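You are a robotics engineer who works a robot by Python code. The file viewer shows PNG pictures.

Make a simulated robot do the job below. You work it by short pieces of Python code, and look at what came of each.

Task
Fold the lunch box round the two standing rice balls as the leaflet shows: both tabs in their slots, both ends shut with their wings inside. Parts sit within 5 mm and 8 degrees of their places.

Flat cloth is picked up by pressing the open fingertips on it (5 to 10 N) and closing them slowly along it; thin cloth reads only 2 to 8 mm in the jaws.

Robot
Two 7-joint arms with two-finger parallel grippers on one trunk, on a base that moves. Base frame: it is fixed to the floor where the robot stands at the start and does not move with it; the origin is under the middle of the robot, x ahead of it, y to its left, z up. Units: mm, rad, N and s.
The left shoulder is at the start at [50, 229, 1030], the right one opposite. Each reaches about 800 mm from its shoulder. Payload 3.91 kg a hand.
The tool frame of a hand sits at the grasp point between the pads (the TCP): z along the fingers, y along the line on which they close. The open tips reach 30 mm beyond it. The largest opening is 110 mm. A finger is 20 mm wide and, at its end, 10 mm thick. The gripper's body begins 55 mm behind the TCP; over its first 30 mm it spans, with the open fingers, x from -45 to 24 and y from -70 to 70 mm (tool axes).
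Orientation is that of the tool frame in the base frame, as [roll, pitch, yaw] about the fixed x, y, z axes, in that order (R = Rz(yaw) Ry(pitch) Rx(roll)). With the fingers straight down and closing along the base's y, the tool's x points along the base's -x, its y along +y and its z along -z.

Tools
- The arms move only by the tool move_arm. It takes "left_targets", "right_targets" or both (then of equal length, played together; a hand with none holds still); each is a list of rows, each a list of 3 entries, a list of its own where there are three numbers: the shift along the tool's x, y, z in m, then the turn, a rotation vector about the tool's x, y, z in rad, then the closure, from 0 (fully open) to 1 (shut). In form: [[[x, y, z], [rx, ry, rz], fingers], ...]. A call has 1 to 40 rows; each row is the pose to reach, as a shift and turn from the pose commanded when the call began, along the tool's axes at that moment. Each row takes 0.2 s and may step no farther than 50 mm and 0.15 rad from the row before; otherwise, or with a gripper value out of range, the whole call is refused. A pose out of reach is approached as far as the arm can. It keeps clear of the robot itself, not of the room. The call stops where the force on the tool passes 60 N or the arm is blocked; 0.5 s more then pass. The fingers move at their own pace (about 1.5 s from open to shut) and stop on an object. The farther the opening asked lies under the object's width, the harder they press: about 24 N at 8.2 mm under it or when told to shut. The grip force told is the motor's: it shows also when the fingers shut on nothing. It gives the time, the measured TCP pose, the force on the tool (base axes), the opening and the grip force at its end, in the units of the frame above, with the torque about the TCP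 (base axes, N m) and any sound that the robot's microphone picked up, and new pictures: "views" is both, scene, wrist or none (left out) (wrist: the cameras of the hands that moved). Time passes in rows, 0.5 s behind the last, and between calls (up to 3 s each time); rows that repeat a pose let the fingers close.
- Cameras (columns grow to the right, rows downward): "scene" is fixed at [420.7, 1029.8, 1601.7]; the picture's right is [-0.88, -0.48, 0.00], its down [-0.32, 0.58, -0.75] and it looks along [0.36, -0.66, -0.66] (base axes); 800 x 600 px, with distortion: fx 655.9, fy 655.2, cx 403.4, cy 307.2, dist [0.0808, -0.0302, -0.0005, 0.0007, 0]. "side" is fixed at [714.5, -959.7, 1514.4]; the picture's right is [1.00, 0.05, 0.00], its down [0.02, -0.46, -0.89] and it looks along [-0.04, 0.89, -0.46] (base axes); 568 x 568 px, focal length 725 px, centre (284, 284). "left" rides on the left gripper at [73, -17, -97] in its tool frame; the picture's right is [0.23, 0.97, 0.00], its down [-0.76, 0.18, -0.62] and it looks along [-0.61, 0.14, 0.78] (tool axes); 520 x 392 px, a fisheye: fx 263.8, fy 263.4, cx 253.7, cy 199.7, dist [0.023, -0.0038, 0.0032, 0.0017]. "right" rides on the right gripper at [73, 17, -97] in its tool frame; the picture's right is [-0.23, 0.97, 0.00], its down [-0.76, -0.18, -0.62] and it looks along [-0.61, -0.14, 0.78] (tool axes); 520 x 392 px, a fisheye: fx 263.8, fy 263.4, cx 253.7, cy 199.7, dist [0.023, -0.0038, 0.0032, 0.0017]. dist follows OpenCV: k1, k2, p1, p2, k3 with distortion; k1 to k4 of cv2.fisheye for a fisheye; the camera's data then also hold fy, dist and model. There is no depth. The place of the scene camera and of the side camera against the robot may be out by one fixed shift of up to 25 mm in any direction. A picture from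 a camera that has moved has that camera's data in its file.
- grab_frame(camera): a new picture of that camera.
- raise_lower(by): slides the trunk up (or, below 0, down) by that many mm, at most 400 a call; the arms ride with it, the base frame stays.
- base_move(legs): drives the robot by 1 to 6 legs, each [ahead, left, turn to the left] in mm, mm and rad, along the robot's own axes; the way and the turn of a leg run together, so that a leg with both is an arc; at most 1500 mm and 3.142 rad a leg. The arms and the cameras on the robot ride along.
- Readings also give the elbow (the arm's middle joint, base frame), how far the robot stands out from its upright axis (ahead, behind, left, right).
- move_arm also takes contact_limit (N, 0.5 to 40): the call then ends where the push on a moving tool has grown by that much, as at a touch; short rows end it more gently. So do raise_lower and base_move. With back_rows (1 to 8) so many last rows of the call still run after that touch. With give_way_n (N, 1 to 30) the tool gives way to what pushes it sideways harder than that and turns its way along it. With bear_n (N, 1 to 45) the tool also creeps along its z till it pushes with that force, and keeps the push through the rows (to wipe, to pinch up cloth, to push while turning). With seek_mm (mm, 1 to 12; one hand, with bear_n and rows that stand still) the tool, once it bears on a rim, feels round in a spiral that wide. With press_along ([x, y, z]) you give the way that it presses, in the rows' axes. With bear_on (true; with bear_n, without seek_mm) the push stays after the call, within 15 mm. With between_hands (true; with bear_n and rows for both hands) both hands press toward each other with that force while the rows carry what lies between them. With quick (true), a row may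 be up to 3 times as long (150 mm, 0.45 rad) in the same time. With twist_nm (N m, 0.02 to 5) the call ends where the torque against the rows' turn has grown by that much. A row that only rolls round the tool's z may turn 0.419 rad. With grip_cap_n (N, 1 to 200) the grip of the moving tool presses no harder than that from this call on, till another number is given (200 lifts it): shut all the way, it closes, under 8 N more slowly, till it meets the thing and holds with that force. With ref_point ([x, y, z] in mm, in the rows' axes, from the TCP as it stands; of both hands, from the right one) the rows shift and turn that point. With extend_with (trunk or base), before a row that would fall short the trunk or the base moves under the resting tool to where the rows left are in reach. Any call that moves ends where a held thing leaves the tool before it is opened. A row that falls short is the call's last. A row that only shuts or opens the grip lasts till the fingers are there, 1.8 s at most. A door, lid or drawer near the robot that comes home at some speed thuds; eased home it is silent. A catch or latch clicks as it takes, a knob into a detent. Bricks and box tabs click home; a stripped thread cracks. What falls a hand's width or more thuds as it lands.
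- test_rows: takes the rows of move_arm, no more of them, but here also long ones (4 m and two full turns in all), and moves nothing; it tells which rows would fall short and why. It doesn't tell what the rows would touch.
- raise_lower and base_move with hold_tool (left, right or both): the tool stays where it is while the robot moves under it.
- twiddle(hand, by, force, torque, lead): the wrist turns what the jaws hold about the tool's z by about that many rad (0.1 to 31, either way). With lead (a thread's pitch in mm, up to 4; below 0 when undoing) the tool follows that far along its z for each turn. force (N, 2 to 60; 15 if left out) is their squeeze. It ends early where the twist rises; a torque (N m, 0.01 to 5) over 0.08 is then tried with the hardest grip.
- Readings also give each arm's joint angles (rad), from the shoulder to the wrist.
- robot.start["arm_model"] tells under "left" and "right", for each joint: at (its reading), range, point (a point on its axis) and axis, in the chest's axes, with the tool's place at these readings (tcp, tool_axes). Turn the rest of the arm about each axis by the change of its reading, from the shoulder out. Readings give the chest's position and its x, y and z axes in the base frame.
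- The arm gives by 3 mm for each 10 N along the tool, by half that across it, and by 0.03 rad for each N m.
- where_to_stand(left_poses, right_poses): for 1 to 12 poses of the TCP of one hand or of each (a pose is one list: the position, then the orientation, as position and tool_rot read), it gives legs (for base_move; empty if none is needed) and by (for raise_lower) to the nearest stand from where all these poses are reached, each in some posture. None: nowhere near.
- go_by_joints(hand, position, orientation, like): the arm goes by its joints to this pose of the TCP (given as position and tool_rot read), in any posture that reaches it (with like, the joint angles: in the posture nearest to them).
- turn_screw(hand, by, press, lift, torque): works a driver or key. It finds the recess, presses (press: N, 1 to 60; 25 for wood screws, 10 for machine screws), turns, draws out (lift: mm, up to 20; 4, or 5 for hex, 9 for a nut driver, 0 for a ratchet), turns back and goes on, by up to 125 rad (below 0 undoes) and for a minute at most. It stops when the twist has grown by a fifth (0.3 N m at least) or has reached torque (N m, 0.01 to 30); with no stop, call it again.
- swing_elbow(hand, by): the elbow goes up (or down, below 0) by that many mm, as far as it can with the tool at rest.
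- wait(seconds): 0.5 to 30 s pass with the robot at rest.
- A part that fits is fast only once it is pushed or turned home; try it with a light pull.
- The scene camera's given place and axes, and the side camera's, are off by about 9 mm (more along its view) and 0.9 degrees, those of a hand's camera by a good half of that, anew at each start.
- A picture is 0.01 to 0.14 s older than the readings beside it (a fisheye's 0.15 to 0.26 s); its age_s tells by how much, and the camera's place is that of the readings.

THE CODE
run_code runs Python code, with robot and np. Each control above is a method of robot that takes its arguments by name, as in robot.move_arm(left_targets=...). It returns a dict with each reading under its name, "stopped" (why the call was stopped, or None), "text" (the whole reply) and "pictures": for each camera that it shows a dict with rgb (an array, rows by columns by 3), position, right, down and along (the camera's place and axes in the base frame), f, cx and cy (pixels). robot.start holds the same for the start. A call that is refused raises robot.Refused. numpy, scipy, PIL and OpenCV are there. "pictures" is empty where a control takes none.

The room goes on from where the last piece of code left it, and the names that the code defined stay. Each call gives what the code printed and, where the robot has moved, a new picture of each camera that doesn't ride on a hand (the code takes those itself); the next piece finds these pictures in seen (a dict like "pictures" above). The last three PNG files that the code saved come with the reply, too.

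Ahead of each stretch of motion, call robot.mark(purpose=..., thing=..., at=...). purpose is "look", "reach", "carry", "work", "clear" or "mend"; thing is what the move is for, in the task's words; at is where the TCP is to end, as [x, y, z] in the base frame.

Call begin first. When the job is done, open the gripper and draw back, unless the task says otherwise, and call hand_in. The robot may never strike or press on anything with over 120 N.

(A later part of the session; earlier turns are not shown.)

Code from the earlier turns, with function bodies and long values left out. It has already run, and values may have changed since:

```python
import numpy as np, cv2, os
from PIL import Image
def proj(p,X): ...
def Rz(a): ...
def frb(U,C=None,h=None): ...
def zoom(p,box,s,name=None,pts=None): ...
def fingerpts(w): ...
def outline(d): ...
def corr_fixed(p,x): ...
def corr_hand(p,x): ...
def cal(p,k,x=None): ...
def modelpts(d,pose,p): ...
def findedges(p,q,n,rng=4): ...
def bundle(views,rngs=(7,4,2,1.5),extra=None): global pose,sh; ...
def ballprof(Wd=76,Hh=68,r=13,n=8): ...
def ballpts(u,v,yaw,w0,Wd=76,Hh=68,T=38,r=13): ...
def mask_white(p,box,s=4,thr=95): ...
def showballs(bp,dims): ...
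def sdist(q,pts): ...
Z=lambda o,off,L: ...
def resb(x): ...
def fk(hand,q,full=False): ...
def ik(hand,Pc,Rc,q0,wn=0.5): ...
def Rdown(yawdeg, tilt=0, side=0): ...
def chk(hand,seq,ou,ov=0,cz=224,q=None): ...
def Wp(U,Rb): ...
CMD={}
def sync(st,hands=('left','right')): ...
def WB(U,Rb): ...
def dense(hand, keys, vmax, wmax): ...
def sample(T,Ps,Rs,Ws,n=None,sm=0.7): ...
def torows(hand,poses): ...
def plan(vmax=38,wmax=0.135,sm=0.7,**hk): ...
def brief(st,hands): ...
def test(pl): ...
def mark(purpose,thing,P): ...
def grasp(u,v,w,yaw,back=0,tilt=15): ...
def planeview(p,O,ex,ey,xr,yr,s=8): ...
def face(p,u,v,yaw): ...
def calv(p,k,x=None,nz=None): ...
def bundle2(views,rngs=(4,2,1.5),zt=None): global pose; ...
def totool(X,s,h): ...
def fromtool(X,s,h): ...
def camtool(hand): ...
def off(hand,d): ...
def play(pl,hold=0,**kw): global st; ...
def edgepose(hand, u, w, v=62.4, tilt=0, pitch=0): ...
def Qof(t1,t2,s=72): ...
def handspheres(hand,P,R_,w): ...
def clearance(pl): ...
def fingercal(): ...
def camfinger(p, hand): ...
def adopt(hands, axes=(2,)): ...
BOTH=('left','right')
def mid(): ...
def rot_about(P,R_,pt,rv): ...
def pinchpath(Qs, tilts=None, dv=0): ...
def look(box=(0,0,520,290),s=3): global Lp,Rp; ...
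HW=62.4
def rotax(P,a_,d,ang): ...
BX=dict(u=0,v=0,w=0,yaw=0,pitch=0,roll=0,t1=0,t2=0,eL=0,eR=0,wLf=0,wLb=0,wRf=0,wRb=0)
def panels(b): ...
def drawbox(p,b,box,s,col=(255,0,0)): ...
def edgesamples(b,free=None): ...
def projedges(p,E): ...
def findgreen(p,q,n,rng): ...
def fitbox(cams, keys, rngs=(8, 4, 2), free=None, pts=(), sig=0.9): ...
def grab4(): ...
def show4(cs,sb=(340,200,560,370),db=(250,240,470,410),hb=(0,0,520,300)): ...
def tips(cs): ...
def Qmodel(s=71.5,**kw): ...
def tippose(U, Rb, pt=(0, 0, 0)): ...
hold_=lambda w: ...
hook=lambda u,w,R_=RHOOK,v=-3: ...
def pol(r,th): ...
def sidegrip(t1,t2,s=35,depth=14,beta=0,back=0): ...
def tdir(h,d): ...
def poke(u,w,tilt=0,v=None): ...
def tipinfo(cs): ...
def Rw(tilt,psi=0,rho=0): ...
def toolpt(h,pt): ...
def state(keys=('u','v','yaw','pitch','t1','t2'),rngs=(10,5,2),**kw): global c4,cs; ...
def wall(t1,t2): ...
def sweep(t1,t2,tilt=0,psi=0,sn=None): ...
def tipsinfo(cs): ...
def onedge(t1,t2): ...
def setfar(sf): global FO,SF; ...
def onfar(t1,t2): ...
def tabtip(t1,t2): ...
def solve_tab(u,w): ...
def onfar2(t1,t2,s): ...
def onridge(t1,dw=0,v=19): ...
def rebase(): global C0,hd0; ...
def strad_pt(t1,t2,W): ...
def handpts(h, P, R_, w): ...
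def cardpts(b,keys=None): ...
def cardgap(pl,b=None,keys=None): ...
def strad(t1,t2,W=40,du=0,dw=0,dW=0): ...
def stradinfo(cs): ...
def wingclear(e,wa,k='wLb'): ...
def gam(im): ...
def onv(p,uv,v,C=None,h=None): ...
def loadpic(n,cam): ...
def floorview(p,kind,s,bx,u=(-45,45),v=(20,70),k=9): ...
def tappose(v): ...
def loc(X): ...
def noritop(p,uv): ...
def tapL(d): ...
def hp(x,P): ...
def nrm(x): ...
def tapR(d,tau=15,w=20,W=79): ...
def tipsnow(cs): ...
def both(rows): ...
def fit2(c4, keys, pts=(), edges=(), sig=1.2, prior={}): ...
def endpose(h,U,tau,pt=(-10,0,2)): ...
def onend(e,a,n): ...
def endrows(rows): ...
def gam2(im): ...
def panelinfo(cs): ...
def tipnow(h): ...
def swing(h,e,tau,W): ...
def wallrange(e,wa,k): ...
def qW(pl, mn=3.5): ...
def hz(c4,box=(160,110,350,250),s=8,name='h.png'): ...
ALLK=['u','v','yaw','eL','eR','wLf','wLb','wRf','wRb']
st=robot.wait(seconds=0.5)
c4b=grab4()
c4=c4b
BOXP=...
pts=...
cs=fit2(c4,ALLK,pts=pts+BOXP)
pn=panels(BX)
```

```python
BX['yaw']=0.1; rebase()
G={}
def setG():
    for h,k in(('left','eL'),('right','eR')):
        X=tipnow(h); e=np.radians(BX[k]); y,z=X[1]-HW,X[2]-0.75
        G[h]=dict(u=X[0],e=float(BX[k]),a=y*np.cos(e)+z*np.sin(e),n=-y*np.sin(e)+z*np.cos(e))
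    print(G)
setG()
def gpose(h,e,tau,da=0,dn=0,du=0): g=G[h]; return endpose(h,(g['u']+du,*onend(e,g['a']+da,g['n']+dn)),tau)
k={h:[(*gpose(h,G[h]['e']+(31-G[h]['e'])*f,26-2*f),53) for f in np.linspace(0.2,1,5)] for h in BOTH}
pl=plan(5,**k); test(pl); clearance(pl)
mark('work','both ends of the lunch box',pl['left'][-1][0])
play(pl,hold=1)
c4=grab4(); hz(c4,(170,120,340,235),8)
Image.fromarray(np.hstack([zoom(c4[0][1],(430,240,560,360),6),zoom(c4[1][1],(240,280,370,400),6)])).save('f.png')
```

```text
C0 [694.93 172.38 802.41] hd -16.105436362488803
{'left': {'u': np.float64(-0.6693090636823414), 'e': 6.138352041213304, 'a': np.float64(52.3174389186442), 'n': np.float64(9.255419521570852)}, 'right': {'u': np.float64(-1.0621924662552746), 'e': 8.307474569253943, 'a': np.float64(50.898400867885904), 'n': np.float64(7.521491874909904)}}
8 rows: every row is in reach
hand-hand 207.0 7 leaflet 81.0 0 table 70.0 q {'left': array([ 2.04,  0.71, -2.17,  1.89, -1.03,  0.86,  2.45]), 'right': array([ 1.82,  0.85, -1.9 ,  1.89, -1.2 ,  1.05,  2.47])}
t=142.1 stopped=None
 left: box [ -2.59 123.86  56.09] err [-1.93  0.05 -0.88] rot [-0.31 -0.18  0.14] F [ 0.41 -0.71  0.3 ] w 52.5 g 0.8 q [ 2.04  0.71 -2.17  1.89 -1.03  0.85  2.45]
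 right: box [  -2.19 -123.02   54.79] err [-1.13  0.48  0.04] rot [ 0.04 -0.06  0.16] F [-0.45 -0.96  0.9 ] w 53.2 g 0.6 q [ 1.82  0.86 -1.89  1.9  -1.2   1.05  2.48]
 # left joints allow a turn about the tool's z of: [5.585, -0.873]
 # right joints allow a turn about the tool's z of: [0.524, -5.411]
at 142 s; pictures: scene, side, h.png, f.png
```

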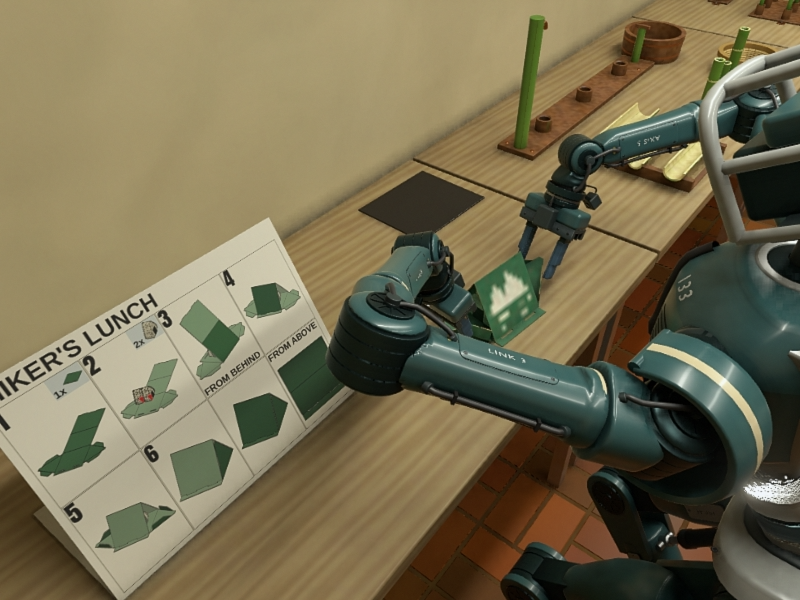

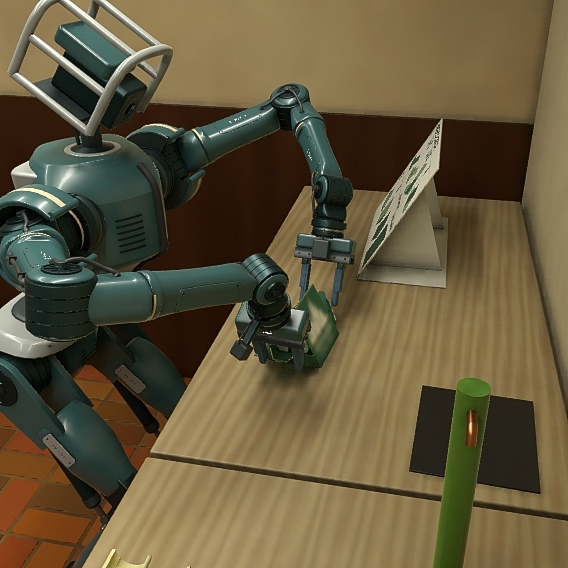

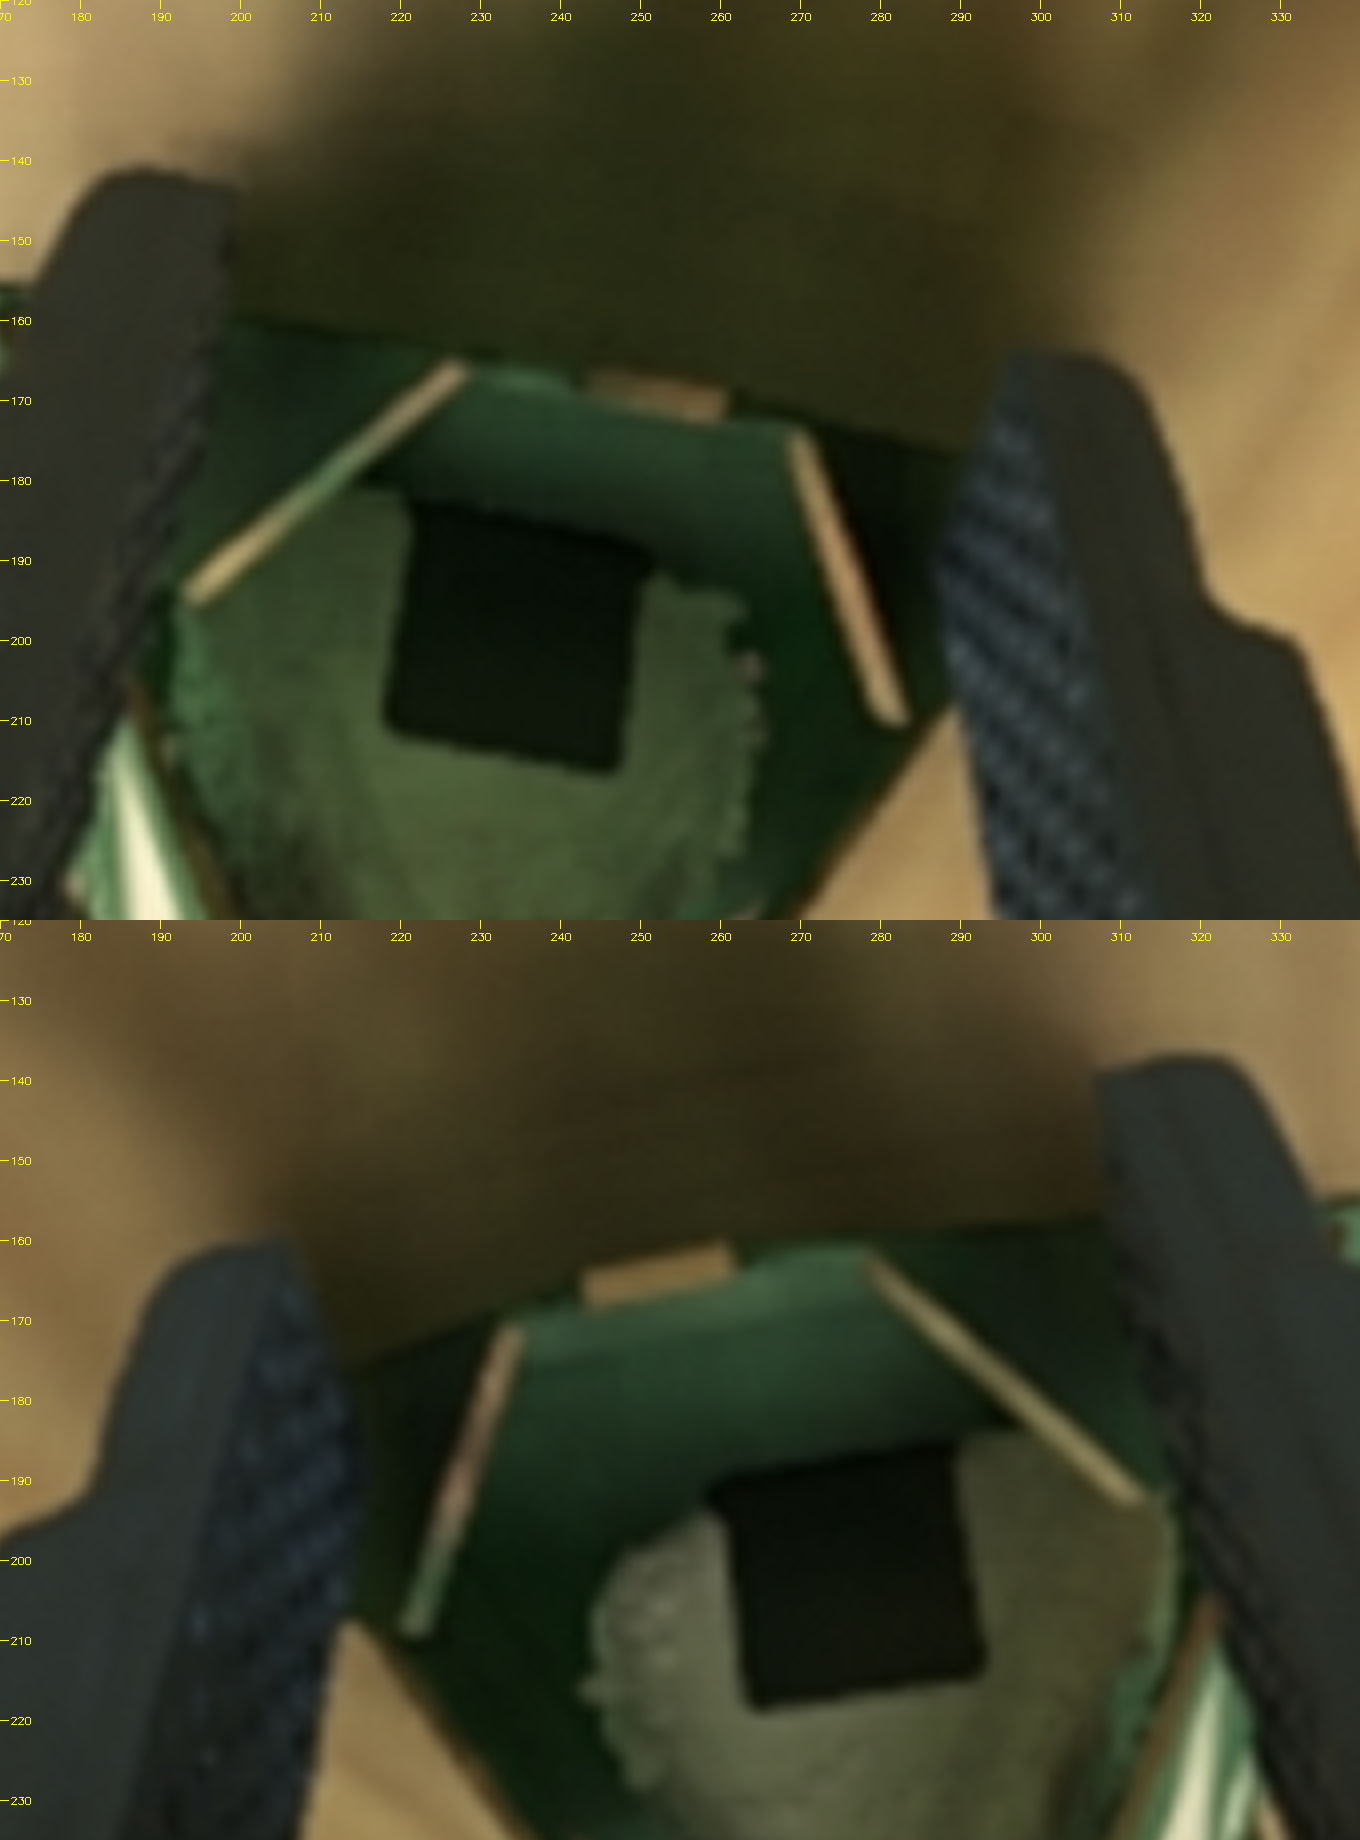

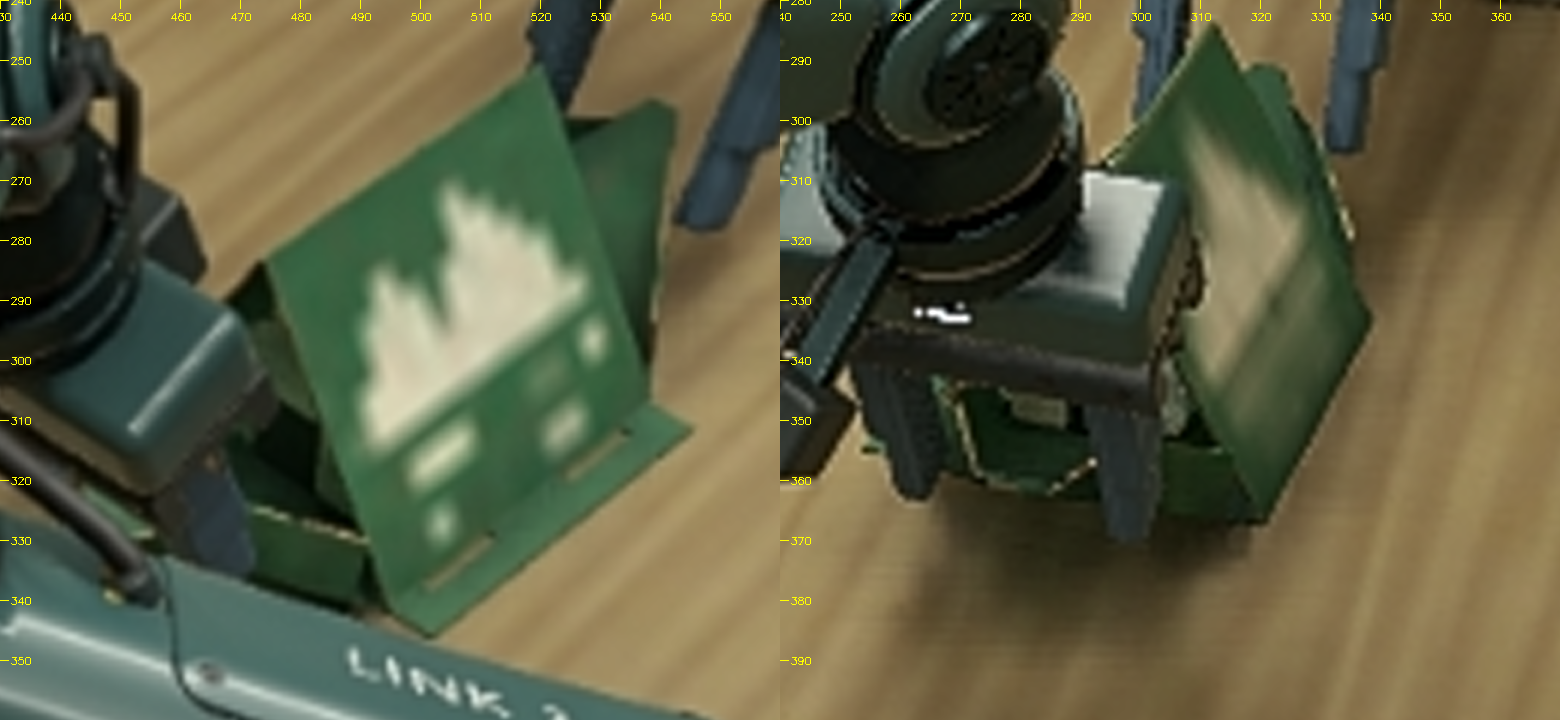

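```python
BX.update(eL=30,eR=30)
pts=[(2,'endL',3,(242.5,167.8)),(2,'endL',4,(261.5,170.8)),(2,'wLf',3,(227.5,166)),(2,'wLf',2,(194,194.7)),(2,'wLb',3,(269.6,173.5)),(2,'wLb',2,(281.5,210.3)),
(3,'endR',4,(242.5,166.5)),(3,'endR',3,(262,162.5)),(3,'wRb',3,(234.3,170.8)),(3,'wRb',2,(221.7,209.3)),(3,'wRf',3,(278.3,162.2)),(3,'wRf',2,(312,192.5)),
(1,'endR',3,(277.5,360.8)),(1,'endR',4,(284.5,362)),(1,'endL',3,(318,290.5)),(1,'endL',4,(323.5,291.3)),(0,'endR',4,(538.5,256.5)),(0,'endR',3,(542.5,259))]
BOXP=[(0,'base',0,(501.8,346)),(0,'base',3,(545.4,311.5)),(0,'back',1,(473.9,283.3)),(0,'back',2,(519.9,251.2)),(1,'back',1,(312.2,284.5)),(1,'base',1,(338.5,333.5)),(1,'base',2,(320.7,367))]
def resid(cs,pts):
    pn=panels(BX); print([(ci,k,j,(proj(cs[ci],frb(pn[k][j]))[0]-uv).round(1).tolist()) for ci,k,j,uv in pts])
cs=fit2(c4,ALLK,pts=pts+BOXP)
panelinfo(cs); resid(cs,pts+BOXP)
```

```text
rms 0.73 {'u': (-0.6, 0.4), 'v': (0.3, 0.6), 'yaw': (0.5, 0.2), 'eL': (33.3, 0.6), 'eR': (31.7, 0.5), 'wLf': (76.4, 1.5), 'wLb': (80.7, 1.4), 'wRf': (79.1, 1.3), 'wRb': (76.6, 1.2)} [-1.07 -0.42 -1.62 -0.33  0.89 -0.32]
left cam [ -0.51 102.44  35.71] a 52.7 n 7.2
left read [ -0.98 102.21  34.82] a 52.0 n 6.6
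left cmd [  0.81 102.22  35.63] a 52.4 n 7.3
right cam [   0.29 -103.02   33.55] a 51.8 n 6.6
right read [  -2.42 -101.89   33.47] a 50.8 n 7.1
right cmd [  -1.34 -102.4    33.41] a 51.2 n 6.8
[(2, 'endL', 3, [-2.2, -0.2]), (2, 'endL', 4, [0.5, 0.9]), (2, 'wLf', 3, [-0.4, -0.4]), (2, 'wLf', 2, [0.0, -0.0]), (2, 'wLb', 3, [0.5, 0.2]), (2, 'wLb', 2, [0.0, -0.2]), (3, 'endR', 4, [-0.8, 0.8]), (3, 'endR', 3, [1.9, 0.3]), (3, 'wRb', 3, [-0.0, -0.4]), (3, 'wRb', 2, [0.0, -0.3]), (3, 'wRf', 3, [-0.2, -0.7]), (3, 'wRf', 2, [0.1, 0.3]), (1, 'endR', 3, [-2.5, 0.5]), (1, 'endR', 4, [-3.7, 0.4]), (1, 'endL', 3, [0.7, 0.2]), (1, 'endL', 4, [0.2, 0.1]), (0, 'endR', 4, [-0.5, -0.5]), (0, 'endR', 3, [0.1, -0.7]), (0, 'base', 0, [0.3, 0.7]), (0, 'base', 3, [0.2, -0.3]), (0, 'back', 1, [-0.3, 0.9]), (0, 'back', 2, [-0.2, 0.2]), (1, 'back', 1, [-0.3, -0.6]), (1, 'base', 1, [0.3, -0.3]), (1, 'base', 2, [0.4, 0.6])]
at 142 s; pictures: none, as the robot has not moved
```

```python
setG()
def gp(h,e,tau,da=0,dn=0,du=0): return gpose(h,e,tau,da,dn,du)
E0={'left':31.5,'right':31.0}
pl={h:[(*gp(h,E0[h],24,da=-1.6),53),(*gp(h,E0[h],24,da=-1.6),47.0),(*gp(h,E0[h],24,da=-1.6),47.0),(*gp(h,E0[h],24,da=-1.6),47.0)] for h in BOTH}
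mark('work','the four wings of the lunch box',pl['left'][-1][0])
play(pl,grip_cap_n=7)
c4=grab4(); hz(c4,(170,120,340,235),8)
Image.fromarray(np.hstack([zoom(c4[0][1],(430,240,560,360),6),zoom(c4[1][1],(240,280,370,400),6)])).save('f.png')
```

```text
{'left': {'u': np.float64(-0.6693090636823706), 'e': 33.31136942260136, 'a': np.float64(52.648145752555926), 'n': np.float64(7.1379236717669095)}, 'right': {'u': np.float64(-1.0621924662552489), 'e': 31.669712925269227, 'a': np.float64(50.982838322054214), 'n': np.float64(6.9260557000093)}}
t=144.2 stopped=None
 left: box [ -2.65 122.6   53.79] err [-1.98 -0.93 -1.06] rot [-0.44 -0.24  0.24] F [0.82 0.03 0.1 ] w 47.3 g 0.5 q [ 2.03  0.71 -2.17  1.89 -1.04  0.85  2.45]
 right: box [  -2.36 -122.44   53.89] err [-1.3   0.06  0.43] rot [ 0.04 -0.06  0.16] F [ 0.18 -0.26 -0.5 ] w 47.2 g 0.4 q [ 1.81  0.86 -1.89  1.89 -1.21  1.05  2.48]
 # left_mean force: [0.15, 0.97, 0.38]
 # right_mean force: [0.2, -0.78, 0.01]
 # left joints allow a turn about the tool's z of: [5.585, -0.873]
 # right joints allow a turn about the tool's z of: [0.524, -5.411]
at 144 s; pictures: scene, side, h.png, f.png
```

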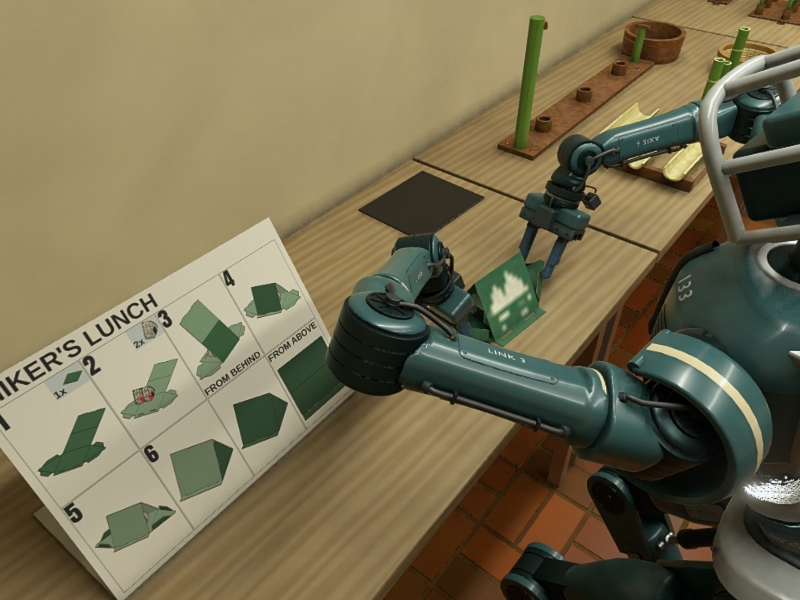

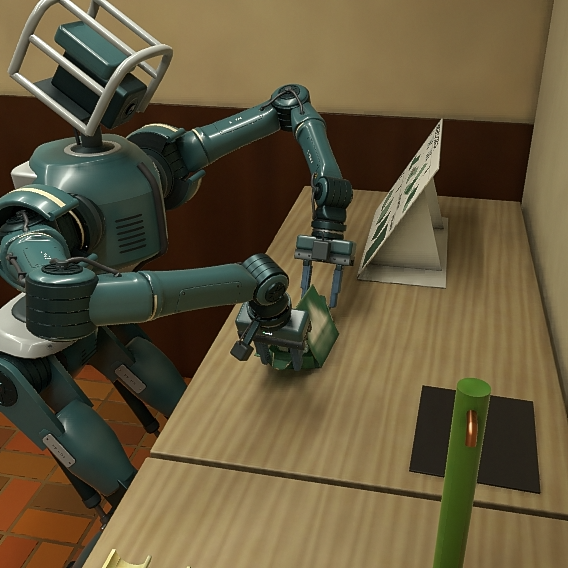

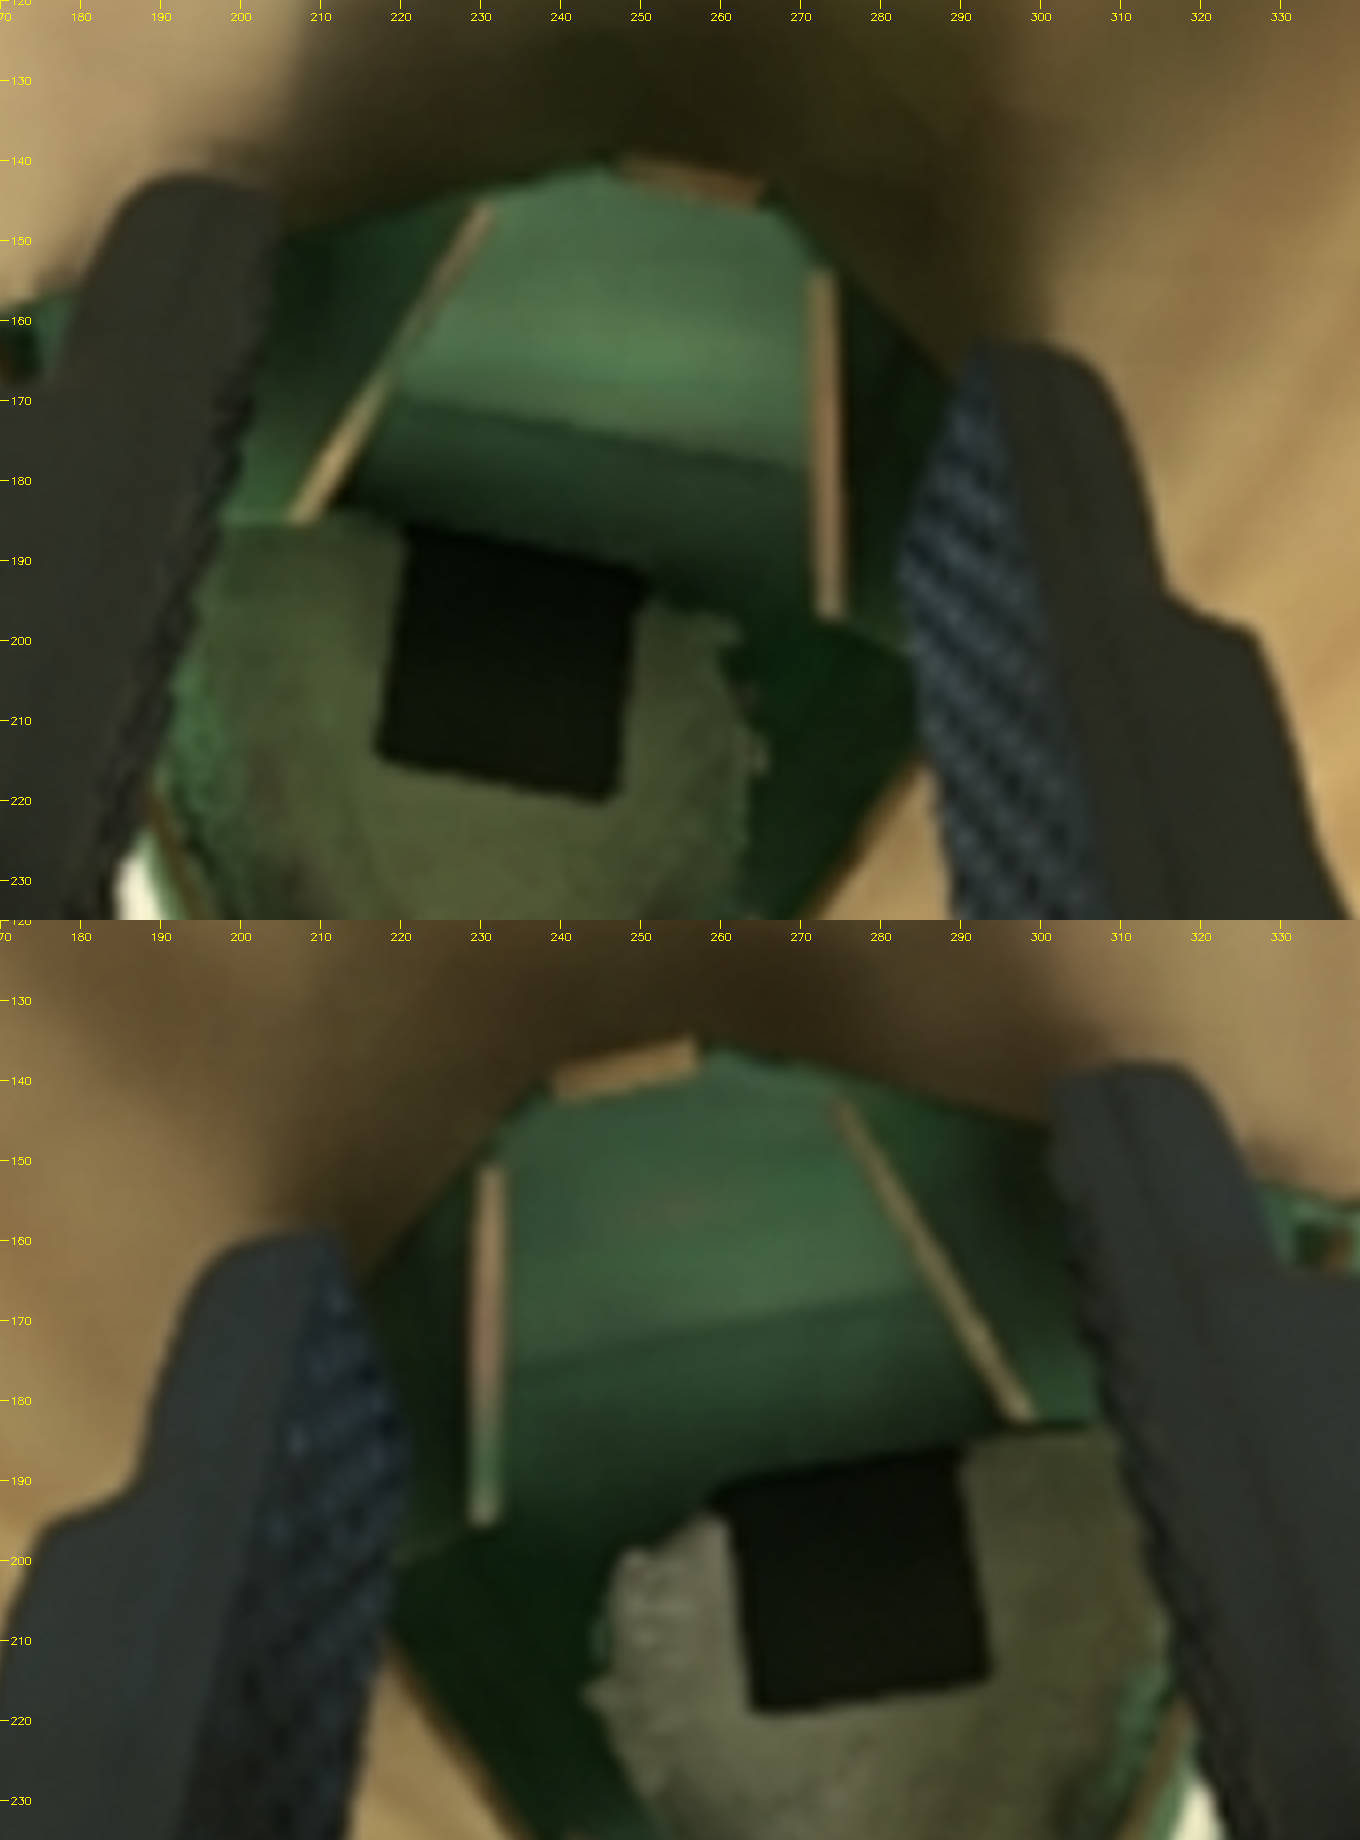

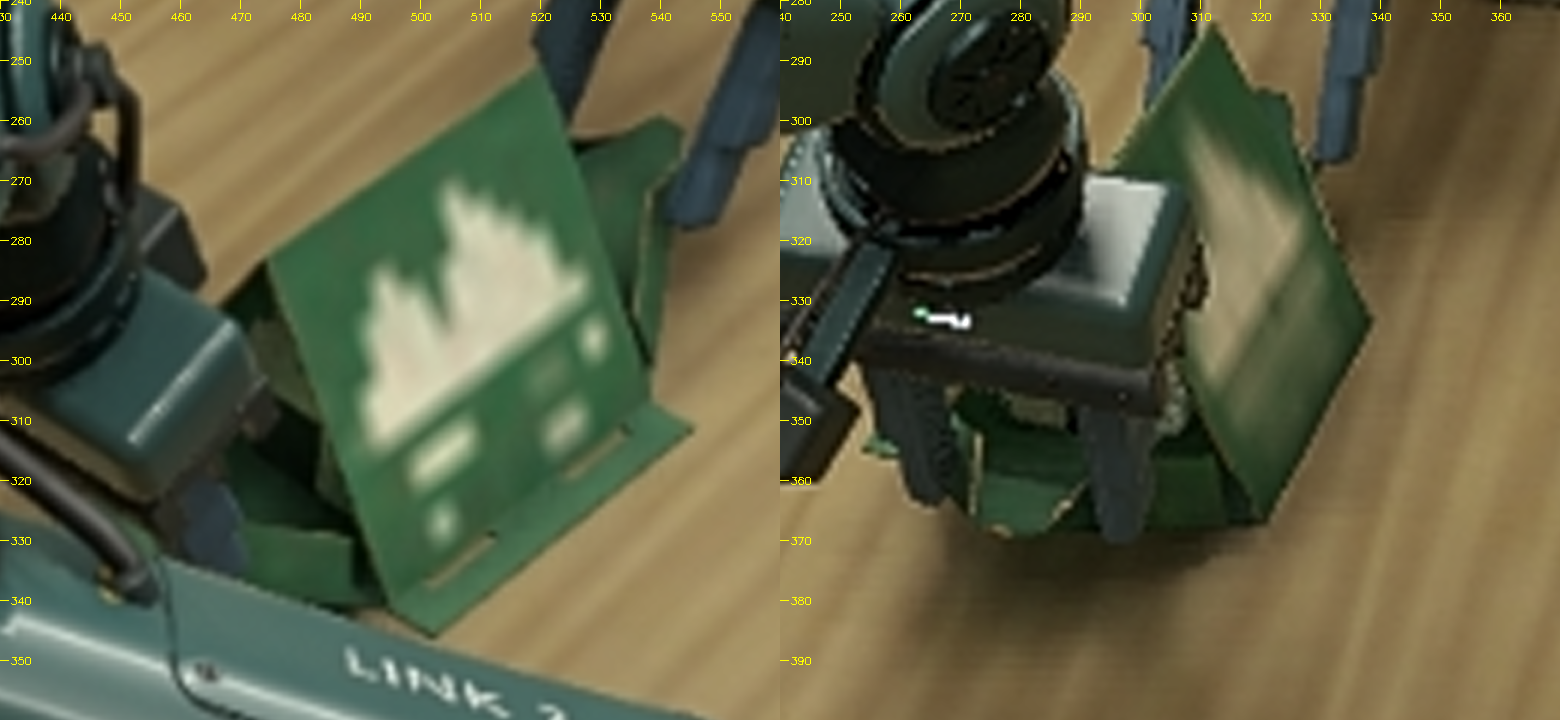

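```python
BX.update(eL=24,eR=24,wLf=97,wLb=97,wRf=97,wRb=97)
pts=[(2,'endL',3,(245.3,140.3)),(2,'endL',4,(266.7,144.3)),(2,'wLf',3,(231,145.3)),(2,'wLf',2,(207.3,185)),(2,'wLb',3,(272.6,153.8)),(2,'wLb',2,(273.8,197)),
(3,'endR',4,(237.5,141)),(3,'endR',3,(258.8,136.3)),(3,'wRb',3,(231.3,150.5)),(3,'wRb',2,(230.3,195.3)),(3,'wRf',3,(274.8,142.3)),(3,'wRf',2,(298,182.3)),
(1,'endR',3,(274.5,368.3)),(1,'endR',4,(281.5,369.3)),(1,'endL',3,(319,294.5)),(1,'endL',4,(324.5,295.3)),(0,'endR',4,(540,259.3)),(0,'endR',3,(544,262)),(0,'wLf',1,(488.3,329.7)),(1,'wRb',1,(312,356))]
cs=fit2(c4,ALLK,pts=pts+BOXP)
panelinfo(cs); resid(cs,pts+BOXP)
```

```text
rms 0.5 {'u': (-0.8, 0.3), 'v': (0.1, 0.5), 'yaw': (0.4, 0.2), 'eL': (22.8, 0.7), 'eR': (23.3, 0.4), 'wLf': (99.8, 1.2), 'wLb': (100.6, 1.2), 'wRf': (103.0, 1.2), 'wRb': (98.3, 1.2)} [-0.4   0.93 -0.44 -0.04  0.23 -0.15]
left cam [ -0.17 102.69  32.31] a 49.4 n 13.5
left read [ -1.02 101.05  32.54] a 47.9 n 14.4
left cmd [  0.77 102.07  33.51] a 49.3 n 14.9
right cam [   0.71 -101.48   31.84] a 48.2 n 13.1
right read [  -2.13 -101.19   32.57] a 48.2 n 13.8
right cmd [  -0.88 -101.28   32.12] a 48.1 n 13.4
[(2, 'endL', 3, [-0.3, 0.4]), (2, 'endL', 4, [0.0, 0.9]), (2, 'wLf', 3, [-0.4, -0.6]), (2, 'wLf', 2, [-0.0, 0.1]), (2, 'wLb', 3, [1.1, -0.5]), (2, 'wLb', 2, [0.0, -0.1]), (3, 'endR', 4, [-0.2, 0.7]), (3, 'endR', 3, [0.8, 0.6]), (3, 'wRb', 3, [-0.6, -0.3]), (3, 'wRb', 2, [0.1, 0.0]), (3, 'wRf', 3, [0.0, -1.5]), (3, 'wRf', 2, [0.0, -0.2]), (1, 'endR', 3, [-0.9, 0.3]), (1, 'endR', 4, [-2.1, 0.4]), (1, 'endL', 3, [0.6, 0.7]), (1, 'endL', 4, [0.0, 0.7]), (0, 'endR', 4, [-0.7, 0.1]), (0, 'endR', 3, [-0.2, -0.3]), (0, 'wLf', 1, [-0.3, 0.5]), (1, 'wRb', 1, [0.8, 0.5]), (0, 'base', 0, [0.3, 0.8]), (0, 'base', 3, [0.3, -0.2]), (0, 'back',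 1, [-0.2, 0.9]), (0, 'back', 2, [0.1, 0.3]), (1, 'back', 1, [-0.3, -0.6]), (1, 'base', 1, [0.3, -0.2]), (1, 'base', 2, [0.2, 0.6])]
at 144 s; pictures: none, as the robot has not moved
```

```python
st=robot.wait(seconds=3); brief(st,BOTH)
c4b=grab4()
for i in (2,3):
    A=cv2.cvtColor(c4[i][1]['rgb'],cv2.COLOR_RGB2GRAY); B=cv2.cvtColor(c4b[i][1]['rgb'],cv2.COLOR_RGB2GRAY)
    P=np.array([p[3] for p in pts if p[0]==i],np.float32).reshape(-1,1,2)
    Q,ok,er=cv2.calcOpticalFlowPyrLK(A,B,P,None,winSize=(11,11),maxLevel=2); print((Q-P).reshape(-1,2).round(2).tolist())
```

```text
t=147.3 stopped=None
 left: box [ -2.65 122.6   53.79] err [-1.98 -0.93 -1.06] rot [-0.44 -0.24  0.24] F [-0.6  -0.07 -0.5 ] w 47.3 g 0.6 q [ 2.03  0.71 -2.17  1.89 -1.04  0.85  2.45]
 right: box [  -2.36 -122.44   53.89] err [-1.3   0.06  0.43] rot [ 0.09 -0.06  0.27] F [-0.57 -0.89 -0.5 ] w 47.2 g 1.0 q [ 1.81  0.86 -1.89  1.89 -1.21  1.05  2.48]
 # left_mean force: [-0.08, 0.34, 0.04]
 # right_mean force: [0.16, -0.1, 0.04]
[[0.3199999928474426, -0.49000000953674316], [0.38999998569488525, -0.2199999988079071], [-0.14000000059604645, -0.17000000178813934], [-0.25999999046325684, 0.09000000357627869], [0.10000000149011612, -0.4699999988079071], [0.11999999731779099, 0.41999998688697815]]
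[[0.009999999776482582, -0.03999999910593033], [0.03999999910593033, -0.029999999329447746], [-0.019999999552965164, -0.07000000029802322], [-0.07999999821186066, -0.15000000596046448], [0.029999999329447746, 0.0], [0.019999999552965164, -0.07999999821186066]]
at 147 s; pictures: scene, side
```

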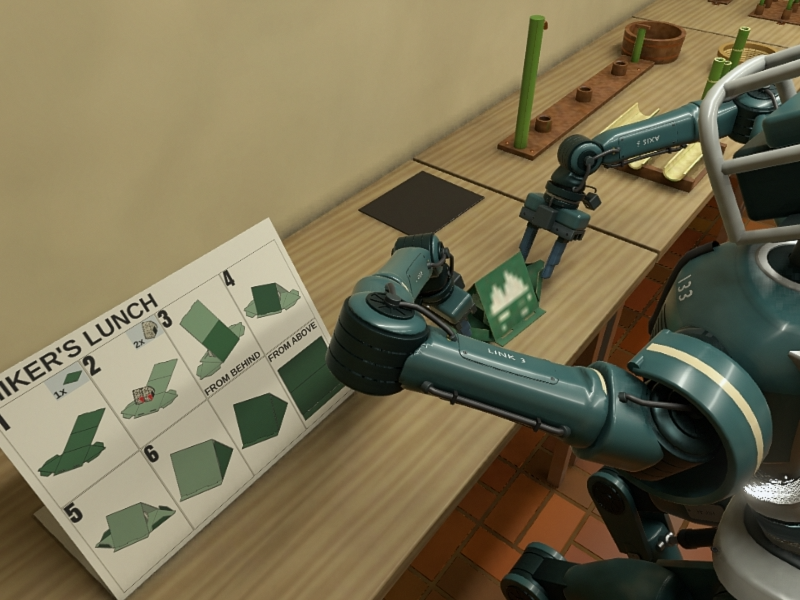

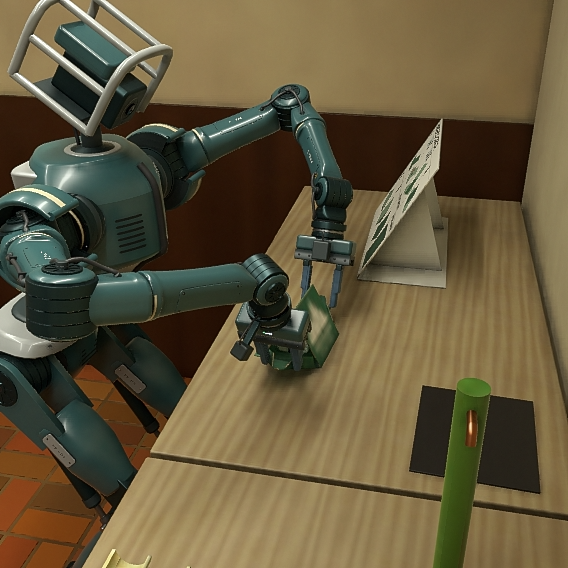

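```python
pl={h:[(*CMD[h],W) for W in (56,66,76,76,76)] for h in BOTH}
mark('clear','the four wings of the lunch box',CMD['left'][0])
play(pl,grip_cap_n=200)
c4=grab4(); hz(c4,(160,100,350,230),7)
Image.fromarray(np.hstack([zoom(c4[0][1],(430,240,560,360),6),zoom(c4[1][1],(240,280,370,400),6)])).save('f.png')
```

```text
t=158.2 stopped=None
 left: box [ -2.58 122.72  53.89] err [-1.91 -0.81 -0.96] rot [-0.44 -0.24  0.24] F [-0.41  0.71 -0.8 ] w 76.6 g 0.1 q [ 2.03  0.71 -2.17  1.89 -1.04  0.85  2.45]
 right: box [  -1.73 -122.46   53.09] err [-0.67  0.04 -0.37] rot [ 0.09 -0.06  0.27] F [-0.57  0.88 -0.8 ] w 76.4 g 0.1 q [ 1.81  0.86 -1.89  1.89 -1.21  1.05  2.48]
 # left_mean force: [0.07, 0.41, 0.21]
 # right_mean force: [-0.18, -0.14, 0.14]
 # left joints allow a turn about the tool's z of: [5.585, -0.873]
 # right joints allow a turn about the tool's z of: [0.524, -5.411]
at 158 s; pictures: scene, side, h.png, f.png
```

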